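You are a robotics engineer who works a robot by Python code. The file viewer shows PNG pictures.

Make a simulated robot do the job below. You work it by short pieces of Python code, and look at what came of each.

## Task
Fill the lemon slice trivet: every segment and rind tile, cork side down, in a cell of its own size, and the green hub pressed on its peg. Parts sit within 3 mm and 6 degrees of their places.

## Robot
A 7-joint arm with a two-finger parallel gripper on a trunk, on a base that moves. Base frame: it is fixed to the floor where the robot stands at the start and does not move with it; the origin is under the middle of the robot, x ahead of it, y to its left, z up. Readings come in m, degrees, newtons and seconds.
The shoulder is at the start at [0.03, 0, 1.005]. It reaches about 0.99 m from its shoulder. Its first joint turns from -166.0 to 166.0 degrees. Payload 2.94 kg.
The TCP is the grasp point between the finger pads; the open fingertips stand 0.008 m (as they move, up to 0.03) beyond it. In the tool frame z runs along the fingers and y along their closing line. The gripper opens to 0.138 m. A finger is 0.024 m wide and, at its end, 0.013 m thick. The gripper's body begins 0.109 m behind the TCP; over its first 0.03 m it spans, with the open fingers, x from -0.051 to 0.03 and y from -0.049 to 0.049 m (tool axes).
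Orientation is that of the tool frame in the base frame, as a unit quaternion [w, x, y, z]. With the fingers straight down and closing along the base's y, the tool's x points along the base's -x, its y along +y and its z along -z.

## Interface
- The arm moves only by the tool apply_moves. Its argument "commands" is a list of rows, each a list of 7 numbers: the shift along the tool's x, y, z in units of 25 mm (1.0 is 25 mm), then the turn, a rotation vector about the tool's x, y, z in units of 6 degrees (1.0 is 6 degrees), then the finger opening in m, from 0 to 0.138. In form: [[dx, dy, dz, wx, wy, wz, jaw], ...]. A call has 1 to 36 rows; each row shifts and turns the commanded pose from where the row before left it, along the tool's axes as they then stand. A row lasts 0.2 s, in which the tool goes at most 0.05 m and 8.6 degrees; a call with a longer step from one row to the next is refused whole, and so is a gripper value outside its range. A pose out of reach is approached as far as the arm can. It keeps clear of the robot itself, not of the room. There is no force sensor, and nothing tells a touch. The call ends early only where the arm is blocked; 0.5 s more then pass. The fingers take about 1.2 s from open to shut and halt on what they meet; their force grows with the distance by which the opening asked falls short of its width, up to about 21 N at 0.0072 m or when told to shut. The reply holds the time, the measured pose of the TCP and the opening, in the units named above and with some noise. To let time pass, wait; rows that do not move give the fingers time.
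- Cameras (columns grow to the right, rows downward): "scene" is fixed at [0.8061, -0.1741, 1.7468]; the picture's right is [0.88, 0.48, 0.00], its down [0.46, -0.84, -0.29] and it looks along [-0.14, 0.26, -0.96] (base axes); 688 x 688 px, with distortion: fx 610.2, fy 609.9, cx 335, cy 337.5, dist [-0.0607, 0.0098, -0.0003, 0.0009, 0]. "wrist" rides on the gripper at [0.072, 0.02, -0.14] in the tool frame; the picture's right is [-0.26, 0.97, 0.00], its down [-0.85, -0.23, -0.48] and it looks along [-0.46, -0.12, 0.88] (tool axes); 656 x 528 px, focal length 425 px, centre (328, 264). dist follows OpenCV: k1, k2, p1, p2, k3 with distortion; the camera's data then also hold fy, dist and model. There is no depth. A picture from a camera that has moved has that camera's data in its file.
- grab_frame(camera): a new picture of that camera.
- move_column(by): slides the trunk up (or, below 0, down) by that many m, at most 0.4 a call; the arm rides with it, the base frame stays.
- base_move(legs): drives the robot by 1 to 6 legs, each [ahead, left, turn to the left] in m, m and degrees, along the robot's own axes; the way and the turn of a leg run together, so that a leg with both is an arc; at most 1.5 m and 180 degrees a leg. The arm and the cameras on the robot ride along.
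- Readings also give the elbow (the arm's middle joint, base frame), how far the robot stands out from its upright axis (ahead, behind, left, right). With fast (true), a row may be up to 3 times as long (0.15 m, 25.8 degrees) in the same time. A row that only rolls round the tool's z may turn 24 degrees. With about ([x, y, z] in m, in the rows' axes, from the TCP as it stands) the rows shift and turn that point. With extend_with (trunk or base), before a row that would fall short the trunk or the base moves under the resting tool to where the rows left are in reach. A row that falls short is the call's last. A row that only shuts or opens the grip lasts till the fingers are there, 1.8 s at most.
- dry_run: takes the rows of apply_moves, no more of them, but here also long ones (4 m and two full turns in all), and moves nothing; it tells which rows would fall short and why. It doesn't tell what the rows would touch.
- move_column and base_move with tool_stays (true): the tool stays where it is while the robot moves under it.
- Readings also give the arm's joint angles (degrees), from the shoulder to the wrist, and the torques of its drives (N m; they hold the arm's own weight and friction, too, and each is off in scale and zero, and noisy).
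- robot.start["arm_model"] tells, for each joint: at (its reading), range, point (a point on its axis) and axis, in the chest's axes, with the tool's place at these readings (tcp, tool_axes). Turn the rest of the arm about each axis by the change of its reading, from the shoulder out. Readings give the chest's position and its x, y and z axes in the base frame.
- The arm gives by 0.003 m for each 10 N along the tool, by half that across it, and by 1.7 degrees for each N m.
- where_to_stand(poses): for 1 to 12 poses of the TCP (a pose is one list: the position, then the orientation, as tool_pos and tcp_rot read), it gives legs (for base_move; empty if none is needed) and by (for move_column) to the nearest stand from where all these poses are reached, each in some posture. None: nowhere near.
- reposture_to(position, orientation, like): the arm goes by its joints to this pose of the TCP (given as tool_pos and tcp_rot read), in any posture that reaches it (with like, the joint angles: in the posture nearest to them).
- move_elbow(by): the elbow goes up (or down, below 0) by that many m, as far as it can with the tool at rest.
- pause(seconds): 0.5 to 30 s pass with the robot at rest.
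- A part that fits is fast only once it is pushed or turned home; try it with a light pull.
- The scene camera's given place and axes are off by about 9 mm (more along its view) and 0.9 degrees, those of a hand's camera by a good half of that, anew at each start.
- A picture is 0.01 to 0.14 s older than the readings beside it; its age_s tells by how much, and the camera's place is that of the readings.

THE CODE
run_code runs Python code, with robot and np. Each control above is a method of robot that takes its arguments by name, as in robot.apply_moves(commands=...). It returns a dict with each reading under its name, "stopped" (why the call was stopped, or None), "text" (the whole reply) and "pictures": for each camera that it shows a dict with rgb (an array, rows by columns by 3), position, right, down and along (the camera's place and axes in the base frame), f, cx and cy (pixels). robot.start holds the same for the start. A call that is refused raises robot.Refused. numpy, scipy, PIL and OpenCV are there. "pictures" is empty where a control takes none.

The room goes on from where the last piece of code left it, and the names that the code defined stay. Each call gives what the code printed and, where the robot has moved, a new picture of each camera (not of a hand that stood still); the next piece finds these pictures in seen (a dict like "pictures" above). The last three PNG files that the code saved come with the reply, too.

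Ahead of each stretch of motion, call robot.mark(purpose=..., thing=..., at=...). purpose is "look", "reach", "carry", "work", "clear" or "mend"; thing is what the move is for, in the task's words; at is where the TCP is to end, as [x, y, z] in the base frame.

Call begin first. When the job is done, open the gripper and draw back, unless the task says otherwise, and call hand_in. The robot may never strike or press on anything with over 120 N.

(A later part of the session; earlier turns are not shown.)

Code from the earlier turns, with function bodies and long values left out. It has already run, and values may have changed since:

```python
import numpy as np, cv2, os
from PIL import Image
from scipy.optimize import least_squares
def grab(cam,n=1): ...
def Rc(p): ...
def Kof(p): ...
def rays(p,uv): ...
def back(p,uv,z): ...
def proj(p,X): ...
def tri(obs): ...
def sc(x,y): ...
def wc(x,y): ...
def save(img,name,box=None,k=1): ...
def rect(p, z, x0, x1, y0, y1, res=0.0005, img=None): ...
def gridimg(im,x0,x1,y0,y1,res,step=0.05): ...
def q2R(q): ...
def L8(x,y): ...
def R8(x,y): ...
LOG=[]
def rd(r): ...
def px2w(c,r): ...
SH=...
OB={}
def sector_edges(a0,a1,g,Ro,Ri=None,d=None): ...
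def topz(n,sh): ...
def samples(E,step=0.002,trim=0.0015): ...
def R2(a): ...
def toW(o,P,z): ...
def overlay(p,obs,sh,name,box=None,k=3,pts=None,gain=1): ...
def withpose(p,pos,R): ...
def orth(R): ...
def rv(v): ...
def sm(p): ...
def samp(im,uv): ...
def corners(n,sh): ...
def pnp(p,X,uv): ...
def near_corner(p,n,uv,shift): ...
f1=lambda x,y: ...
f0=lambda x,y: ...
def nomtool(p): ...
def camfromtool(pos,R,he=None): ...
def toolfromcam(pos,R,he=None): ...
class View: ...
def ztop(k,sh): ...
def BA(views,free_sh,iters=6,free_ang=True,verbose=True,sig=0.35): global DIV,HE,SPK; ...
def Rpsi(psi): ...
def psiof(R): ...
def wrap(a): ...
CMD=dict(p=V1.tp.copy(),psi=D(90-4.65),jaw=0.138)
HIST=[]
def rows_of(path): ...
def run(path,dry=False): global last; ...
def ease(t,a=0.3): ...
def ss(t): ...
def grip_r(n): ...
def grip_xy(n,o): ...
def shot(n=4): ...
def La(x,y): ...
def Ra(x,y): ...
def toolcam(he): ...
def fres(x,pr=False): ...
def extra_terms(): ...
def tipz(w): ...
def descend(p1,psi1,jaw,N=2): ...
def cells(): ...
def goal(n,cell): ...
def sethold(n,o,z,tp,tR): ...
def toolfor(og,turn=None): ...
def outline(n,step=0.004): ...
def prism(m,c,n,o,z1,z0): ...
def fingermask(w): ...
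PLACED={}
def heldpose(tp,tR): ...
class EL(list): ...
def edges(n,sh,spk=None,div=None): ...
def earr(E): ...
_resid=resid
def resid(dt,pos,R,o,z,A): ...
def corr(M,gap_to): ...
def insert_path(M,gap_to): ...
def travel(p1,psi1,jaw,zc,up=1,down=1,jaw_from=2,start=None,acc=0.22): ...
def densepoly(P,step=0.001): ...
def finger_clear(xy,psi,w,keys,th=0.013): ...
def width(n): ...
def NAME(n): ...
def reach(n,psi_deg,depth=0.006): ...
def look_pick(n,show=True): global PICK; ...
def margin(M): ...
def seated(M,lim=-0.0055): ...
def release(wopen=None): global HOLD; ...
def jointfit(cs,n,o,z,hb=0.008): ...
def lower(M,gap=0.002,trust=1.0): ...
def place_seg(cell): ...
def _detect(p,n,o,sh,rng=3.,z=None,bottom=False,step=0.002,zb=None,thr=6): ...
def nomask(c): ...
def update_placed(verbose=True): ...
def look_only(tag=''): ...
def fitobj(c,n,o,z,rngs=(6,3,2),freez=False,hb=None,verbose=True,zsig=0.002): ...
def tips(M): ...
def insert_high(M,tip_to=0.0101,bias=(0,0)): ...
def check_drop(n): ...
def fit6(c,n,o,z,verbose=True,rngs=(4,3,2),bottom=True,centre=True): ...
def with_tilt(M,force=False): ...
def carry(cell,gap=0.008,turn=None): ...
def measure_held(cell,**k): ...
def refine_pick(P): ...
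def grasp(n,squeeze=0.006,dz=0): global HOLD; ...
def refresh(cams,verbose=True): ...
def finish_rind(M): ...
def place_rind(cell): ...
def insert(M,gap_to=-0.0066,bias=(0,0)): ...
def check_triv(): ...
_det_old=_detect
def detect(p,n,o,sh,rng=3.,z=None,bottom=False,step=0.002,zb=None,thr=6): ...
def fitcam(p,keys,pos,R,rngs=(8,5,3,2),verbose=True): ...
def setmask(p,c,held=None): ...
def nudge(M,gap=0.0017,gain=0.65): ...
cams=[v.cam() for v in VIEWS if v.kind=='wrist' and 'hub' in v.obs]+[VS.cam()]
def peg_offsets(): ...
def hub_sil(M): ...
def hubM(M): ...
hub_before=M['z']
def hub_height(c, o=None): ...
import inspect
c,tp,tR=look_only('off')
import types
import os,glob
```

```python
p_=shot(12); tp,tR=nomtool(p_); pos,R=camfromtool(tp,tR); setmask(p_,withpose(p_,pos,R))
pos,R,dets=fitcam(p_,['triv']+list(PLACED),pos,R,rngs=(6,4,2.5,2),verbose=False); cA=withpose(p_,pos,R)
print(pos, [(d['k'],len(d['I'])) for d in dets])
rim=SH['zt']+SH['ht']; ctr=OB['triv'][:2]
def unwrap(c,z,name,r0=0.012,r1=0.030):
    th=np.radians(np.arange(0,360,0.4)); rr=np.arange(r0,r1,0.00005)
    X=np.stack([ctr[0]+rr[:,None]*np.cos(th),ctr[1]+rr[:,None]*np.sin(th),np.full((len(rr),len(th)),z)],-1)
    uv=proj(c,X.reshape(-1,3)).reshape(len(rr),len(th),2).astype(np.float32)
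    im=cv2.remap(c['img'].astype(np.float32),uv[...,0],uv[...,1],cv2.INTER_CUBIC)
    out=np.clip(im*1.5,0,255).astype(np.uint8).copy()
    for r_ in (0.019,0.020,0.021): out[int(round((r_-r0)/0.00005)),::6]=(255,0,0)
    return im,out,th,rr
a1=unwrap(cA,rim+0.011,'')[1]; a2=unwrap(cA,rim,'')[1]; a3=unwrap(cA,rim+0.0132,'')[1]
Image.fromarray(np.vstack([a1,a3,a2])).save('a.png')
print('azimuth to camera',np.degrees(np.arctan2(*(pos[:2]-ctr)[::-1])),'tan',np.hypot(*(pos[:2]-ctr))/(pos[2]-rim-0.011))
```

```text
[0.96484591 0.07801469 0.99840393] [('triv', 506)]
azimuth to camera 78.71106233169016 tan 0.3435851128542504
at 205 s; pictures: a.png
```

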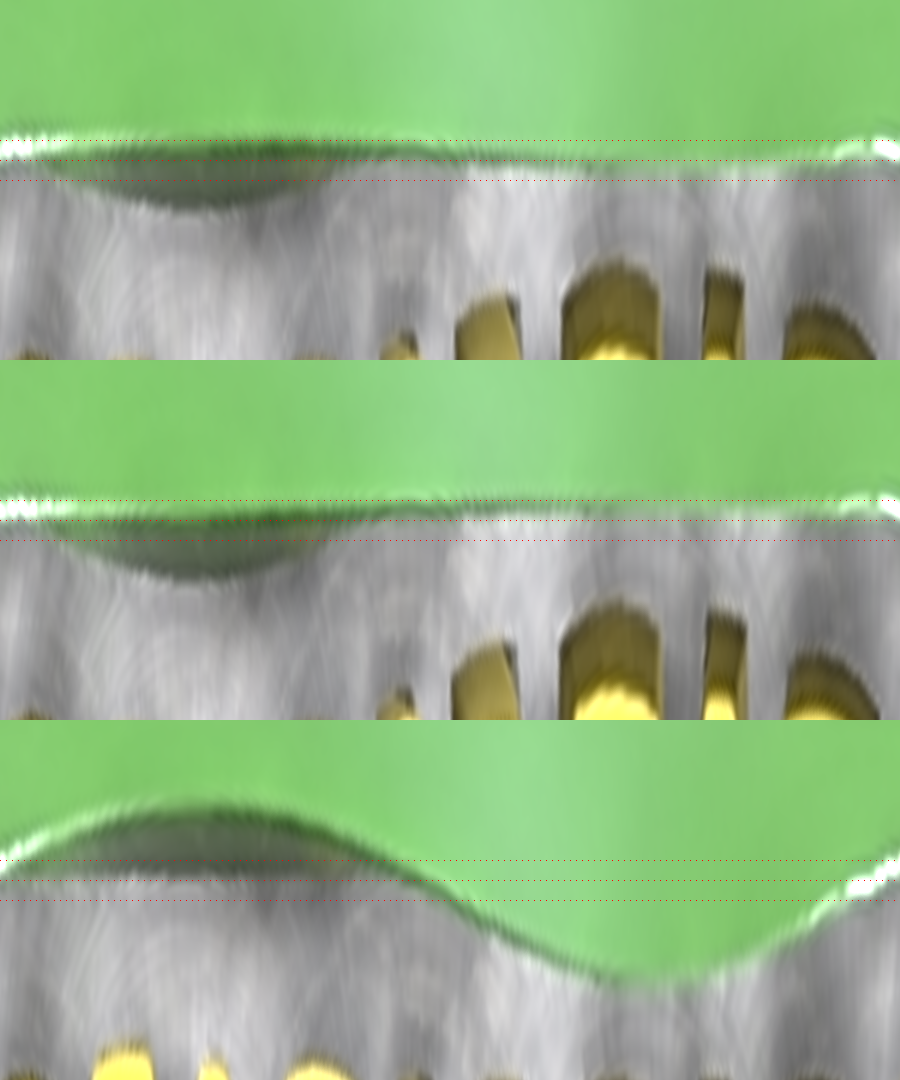

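```python
p0=CMD['p'].copy(); p1=np.array([0.870,0.190,0.880]); N=7
s_=ease(np.arange(1,N+1)/N,0.25)
path=[(p0+(p1-p0)*s_[i],0.,min(0.138,0.08+0.02*(i+1))) for i in range(N)]
print(np.linalg.norm(np.diff(np.vstack([p0]+[x[0] for x in path]),axis=0),axis=1).round(3))
print(run(path,dry=True))
robot.mark(purpose='clear',thing='lemon slice trivet',at=p1.tolist())
run(path)
p_=shot(12); tp,tR=nomtool(p_); pos,R=camfromtool(tp,tR); setmask(p_,withpose(p_,pos,R))
pos,R,dets=fitcam(p_,['triv']+list(PLACED),pos,R,rngs=(6,4,2.5,2),verbose=False); cB=withpose(p_,pos,R)
print(pos, [(d['k'],len(d['I'])) for d in dets], (toolfromcam(pos,R)[0]-CMD['p'])*1e3)
u,v=proj(cB,np.r_[ctr,rim+0.005])[0]; u,v=int(u),int(v)
save(cB['img'],'b.png',(u-70,v-55,u+70,v+55),7)
a1=unwrap(cB,rim+0.011,'')[1]; a2=unwrap(cB,rim,'')[1]; a3=unwrap(cB,rim+0.0132,'')[1]
Image.fromarray(np.vstack([a1,a3,a2])).save('a.png')
print('azimuth to camera',np.degrees(np.arctan2(*(pos[:2]-ctr)[::-1])),'tan',np.hypot(*(pos[:2]-ctr))/(pos[2]-rim-0.011))
```

```text
[0.011 0.032 0.038 0.038 0.038 0.032 0.011]
every row is in reach
t 206.3 rows 7 err mm [-0.3  0.3 -1.2] deg [-0.08  0.24  0.  ] open 0.1381 q [-17.4, 22.4, -11.6, 103.2, 5.4, 55.1, 89.0] stopped None
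[0.89254504 0.26313516 1.01671315] [('triv', 287)] [-0.14255494 -0.34731681 -0.87016339]
azimuth to camera 102.25359504175346 tan 1.0866462378996413
at 206 s; pictures: scene, wrist, b.png, a.png
```

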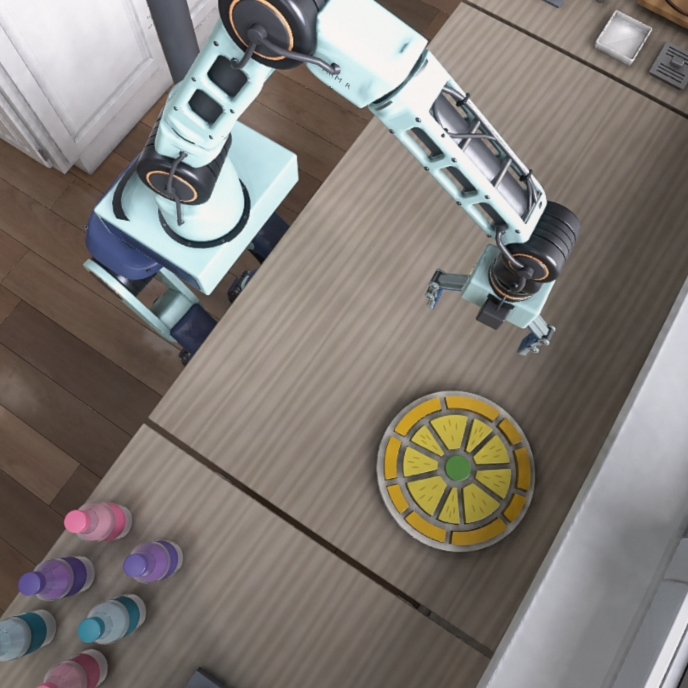

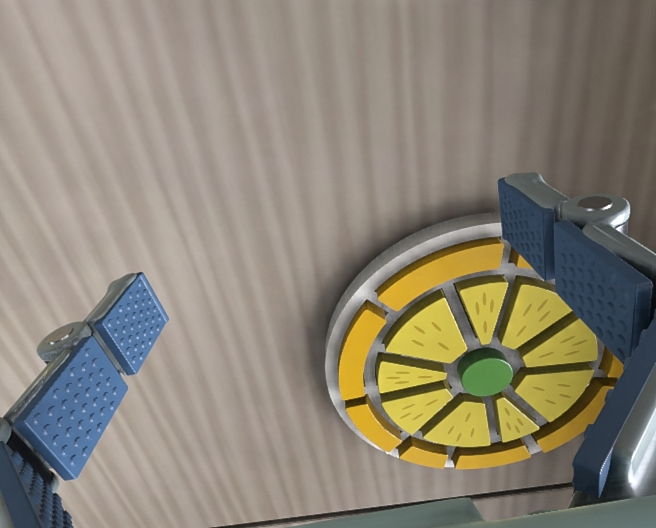

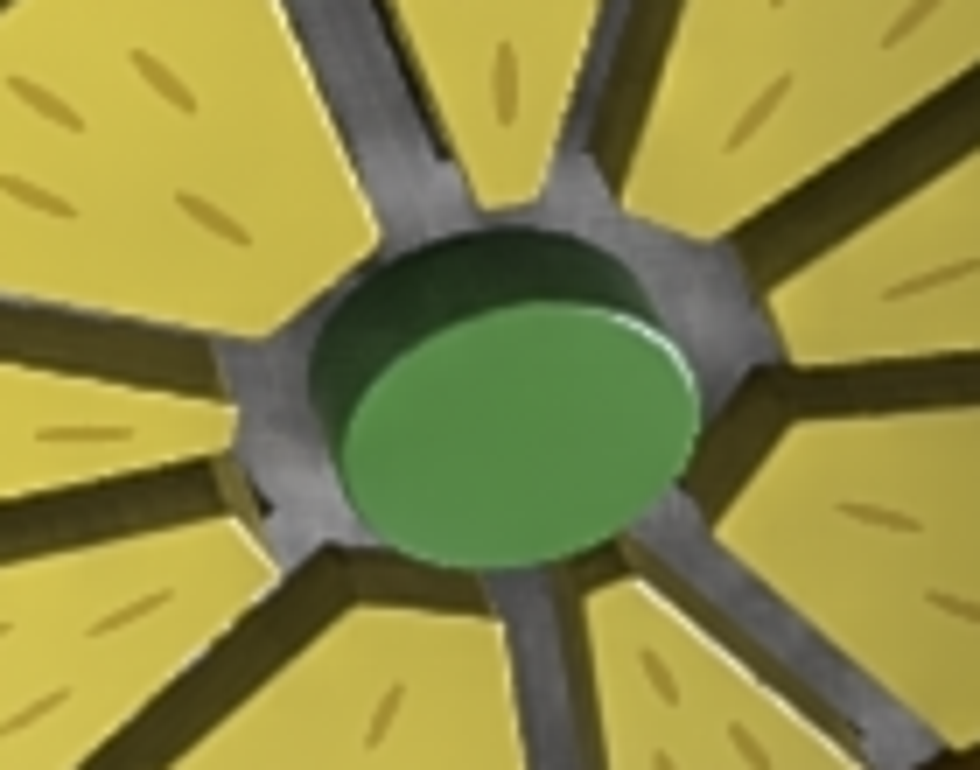

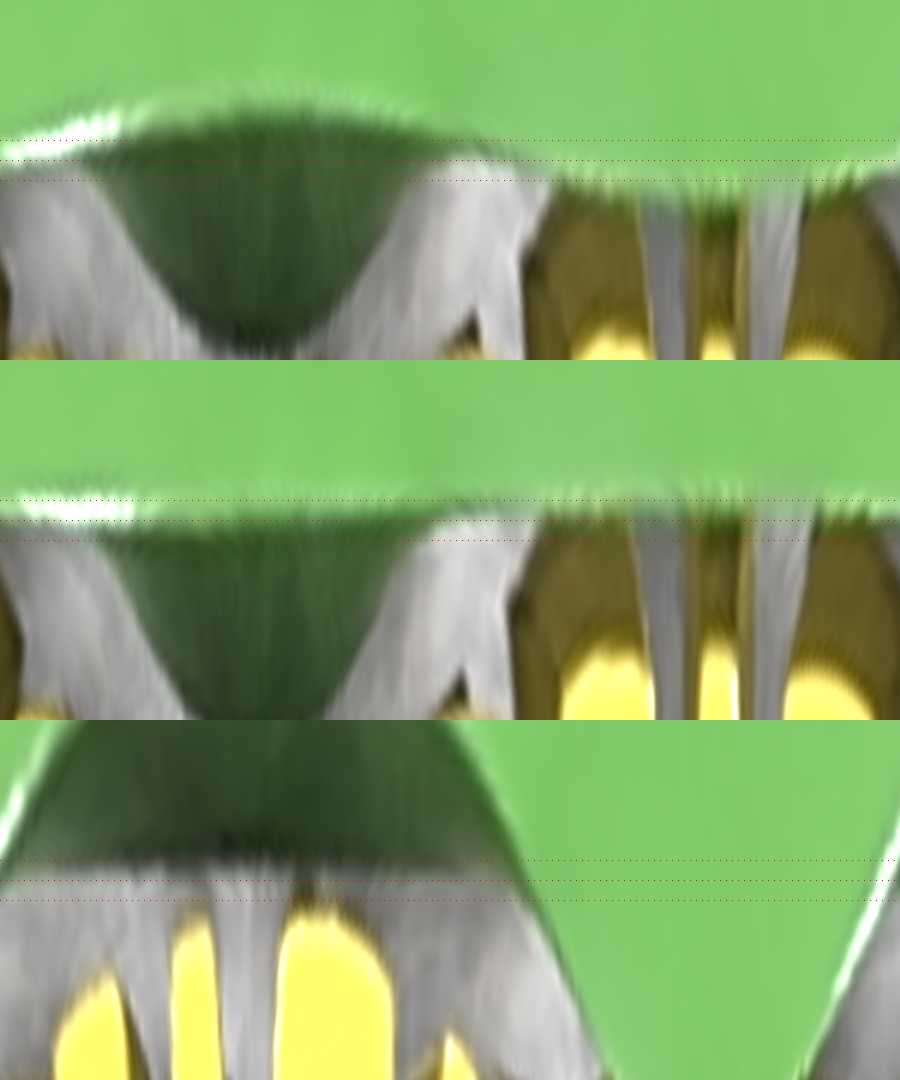

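```python
print(OB.get('hub'), [list(x.keys()) for x in cams][:1])
u,v=proj(cB,np.r_[ctr,rim+0.005])[0]; u,v=int(u),int(v)
im=np.clip((cB['img']/255.)**0.6*330,0,255).astype(np.uint8)
Image.fromarray(cv2.resize(im[v-35:v+15,u-38:u+38],None,fx=13,fy=13,interpolation=cv2.INTER_CUBIC)).save('a.png')
hub0=np.array([0.7015,-0.1345])
tiles=[]
for i,x in enumerate(cams):
    if 'img' not in x: continue
    uu=proj(x,np.r_[hub0,SH['zt']+0.005])[0]
    d_=np.r_[hub0,SH['zt']]-x['position']
    print(i,np.round(x['position'],3),uu.round(0),'tan',round(np.hypot(*d_[:2])/-d_[2],2),'dist',np.linalg.norm(d_).round(3))
    H_,W_=x['img'].shape[:2]
    if 0<uu[0]<W_ and 0<uu[1]<H_:
        pad=cv2.copyMakeBorder(np.clip((x['img']/255.)**0.6*300,0,255).astype(np.uint8),70,70,70,70,cv2.BORDER_CONSTANT)
        t_=cv2.resize(pad[int(uu[1])+10:int(uu[1])+130,int(uu[0])+10:int(uu[0])+130],None,fx=3,fy=3,interpolation=cv2.INTER_CUBIC)
        cv2.putText(t_,str(i),(5,25),0,0.8,(255,0,0),2); tiles.append(t_)
while len(tiles)%3: tiles.append(np.zeros_like(tiles[0]))
Image.fromarray(np.vstack([np.hstack(tiles[i:i+3]) for i in range(0,len(tiles),3)])).save('b.png')
```

```text
[ 0.70289581 -0.13354693  0.        ] [['position', 'right', 'down', 'along', 'f', 'cx', 'cy', 'age_s', 'rgb', 'img', 'r', 'rd', 'sm']]
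0 [0.294 0.251 1.092] [118. 475.] tan 1.6 dist 0.662
1 [0.543 0.362 1.092] [-60. 371.] tan 1.48 dist 0.629
2 [0.473 0.191 0.963] [-108.  420.] tan 1.79 dist 0.455
3 [0.473 0.192 0.918] [-177.  474.] tan 2.24 dist 0.436
4 [0.933 0.082 0.944] [196. 488.] tan 1.56 dist 0.377
5 [0.643 0.099 0.918] [ -617. -2496.] tan 1.36 dist 0.299
6 [ 0.562 -0.088  0.922] [311. 348.] tan 0.81 dist 0.234
7 [ 0.692 -0.015  0.92 ] [ -37. -201.] tan 0.67 dist 0.216
8 [ 0.686 -0.006  0.921] [149. 270.] tan 0.72 dist 0.222
9 [ 0.806 -0.172  1.735] [278. 469.] tan 0.11 dist 1.001
at 206 s; pictures: a.png, b.png
```

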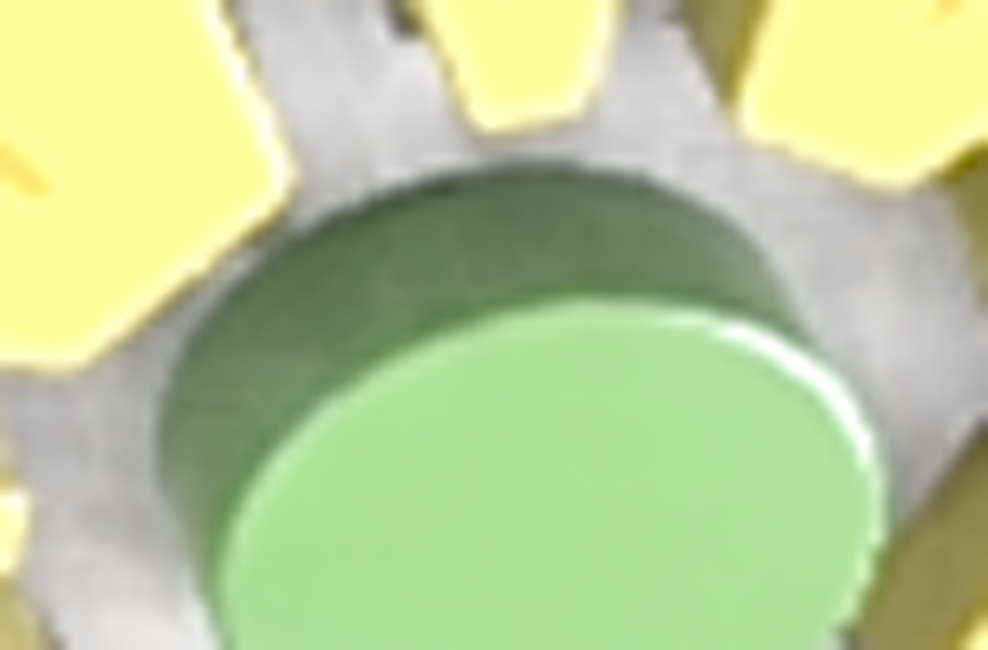

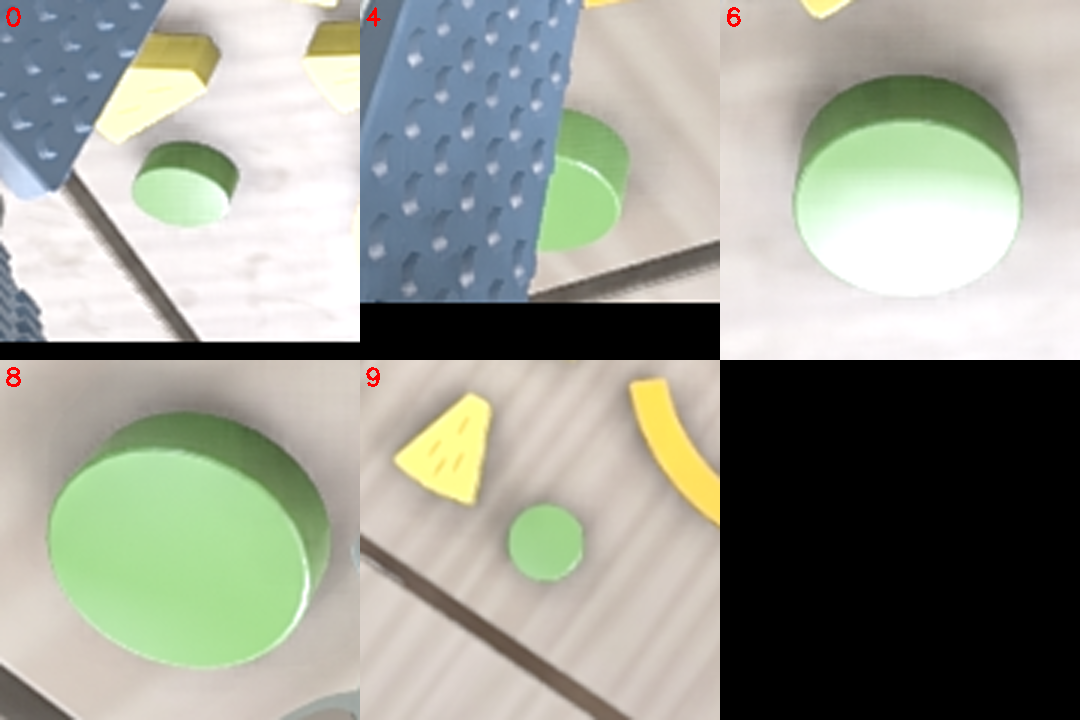

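```python
def hubfit(c,xy0,zb0,fix_top=None):
    # top circle (x,y,r) at a trial height, then the foot's near arc gives the side's height
    img=cv2.GaussianBlur(c['img'].astype(np.float32),(0,0),0.6); pos=c['position']
    def edge(xy,z,th,r0,w,kind):
        rr=np.arange(r0-w,r0+w,0.00005)
        X=np.stack([xy[0]+rr[None]*np.cos(th)[:,None],xy[1]+rr[None]*np.sin(th)[:,None],np.full((len(th),len(rr)),z)],-1)
        uv=proj(c,X.reshape(-1,3)).reshape(len(th),len(rr),2).astype(np.float32)
        pr=cv2.remap(img,uv[...,0],uv[...,1],cv2.INTER_CUBIC)
        S=-pr[...,1] if kind=='top' else pr[...,0]+pr[...,2]
        G=S[:,8:]-S[:,:-8]; j=G.argmax(1)+4; return rr[j]
    xy=np.array(xy0,float); H=0.013
    for it in range(6):
        az=np.arctan2(*(pos[:2]-xy)[::-1]); zt_=zb0+H if fix_top is None else fix_top
        th=az+np.radians(np.arange(0,360,4.)); r=edge(xy,zt_,th,0.0197,0.003 if it<2 else 0.0015,'top')
        s=least_squares(lambda x:(r*1e3-x[2]-x[0]*np.cos(th)-x[1]*np.sin(th)),[0,0,19.7],loss='cauchy',f_scale=0.2).x
        xy=xy+s[:2]*1e-3
        th=az+np.radians(np.arange(-45,46,3.)); rb=edge(xy,zt_-H,th,0.0197,0.003,'bot')
        tn=(np.hypot(*(pos[:2]-xy))-0.02)/(pos[2]-zt_+H)
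        H+=np.median((rb-s[2]*1e-3)/(tn*np.cos(th-az)))
    return xy,s[2],H*1e3,tn
for i in (0,6,8):
    xy,r,H,tn=hubfit(cams[i],OB['hub'][:2],SH['zt']); print('on table, view',i,xy.round(4),'r',round(r,2),'side',round(H,2),'tan',round(tn,2))
for nm_,cc in (('steep',cA),('slant',cB)):
    for zt_ in (0.011,0.0125,0.0132):
        xy,r,H,tn=hubfit(cc,ctr,rim,rim+zt_); print('on peg',nm_,'top',zt_,'off centre mm',((xy-ctr)*1e3).round(2),'r',round(r,2),'side',round(H,2),'tan',round(tn,2))
check_triv(); refresh([])
```

```text
on table, view 0 [ 0.7019 -0.1332] r 20.75 side 12.96 tan 1.54
on table, view 6 [ 0.7009 -0.1329] r 19.15 side 13.26 tan 0.7
on table, view 8 [ 0.7029 -0.1321] r 19.3 side 13.01 tan 0.59
on peg steep top 0.011 off centre mm [ 0.29 -0.51] r 19.62 side 13.76 tan 0.24
on peg steep top 0.0125 off centre mm [ 0.38 -0.02] r 19.49 side 13.63 tan 0.24
on peg steep top 0.0132 off centre mm [0.43 0.23] r 19.42 side 13.58 tan 0.24
on peg slant top 0.011 off centre mm [ 0.73 -2.13] r 19.92 side 12.89 tan 0.96
on peg slant top 0.0125 off centre mm [ 0.45 -0.53] r 19.77 side 13.04 tan 0.96
on peg slant top 0.0132 off centre mm [0.26 0.28] r 19.7 side 12.98 tan 0.96
fitobj triv 576 med 0.07 inl 1.0 edges [576]
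trivet moved mm, deg [0.06 0.03] -0.1
sS1@in off [ 0.75 -0.21] 0.07 [85]
sM1@in off [-0.41 -0.71] 0.43 [111]
sL3@in off [ 0.62 -0.38] 0.45 [111]
sL1@in off [1.02 0.69] -0.19 [115]
rS2@in off [0.89 0.31] 0.07 [59]
sS3@in off [0.37 1.07] -0.16 [71]
sM3@in off [-0.29 -0.14] 0.77 [97]
sS2@in off [1.16 0.12] -0.21 [82]
sM2@in off [-0.9  -0.27] -0.03 [46]
sL2@in off [0.12 0.79] -0.57 [111]
rS3@in off [ 0.28 -1.54] 0.11 [66]
rM1@in off [0.18 0.59] 0.49 [83]
rM2@in off [-0.44 -0.41] -0.04 [78]
rS1@in off [ 0.14 -0.39] -0.5 [59]
rM3@in off [ 0.62 -0.4 ] 0.05 [89]
rL2@in off [-0.54  0.28] 0.75 [108]
rL1@in off [1.07 0.01] 0.61 [133]
rL3@in off [-0.84 -0.67] 0.85 [148]
at 206 s; pictures: none, as the robot has not moved
```

Request:
hand_in()

```text
Handed in.
```

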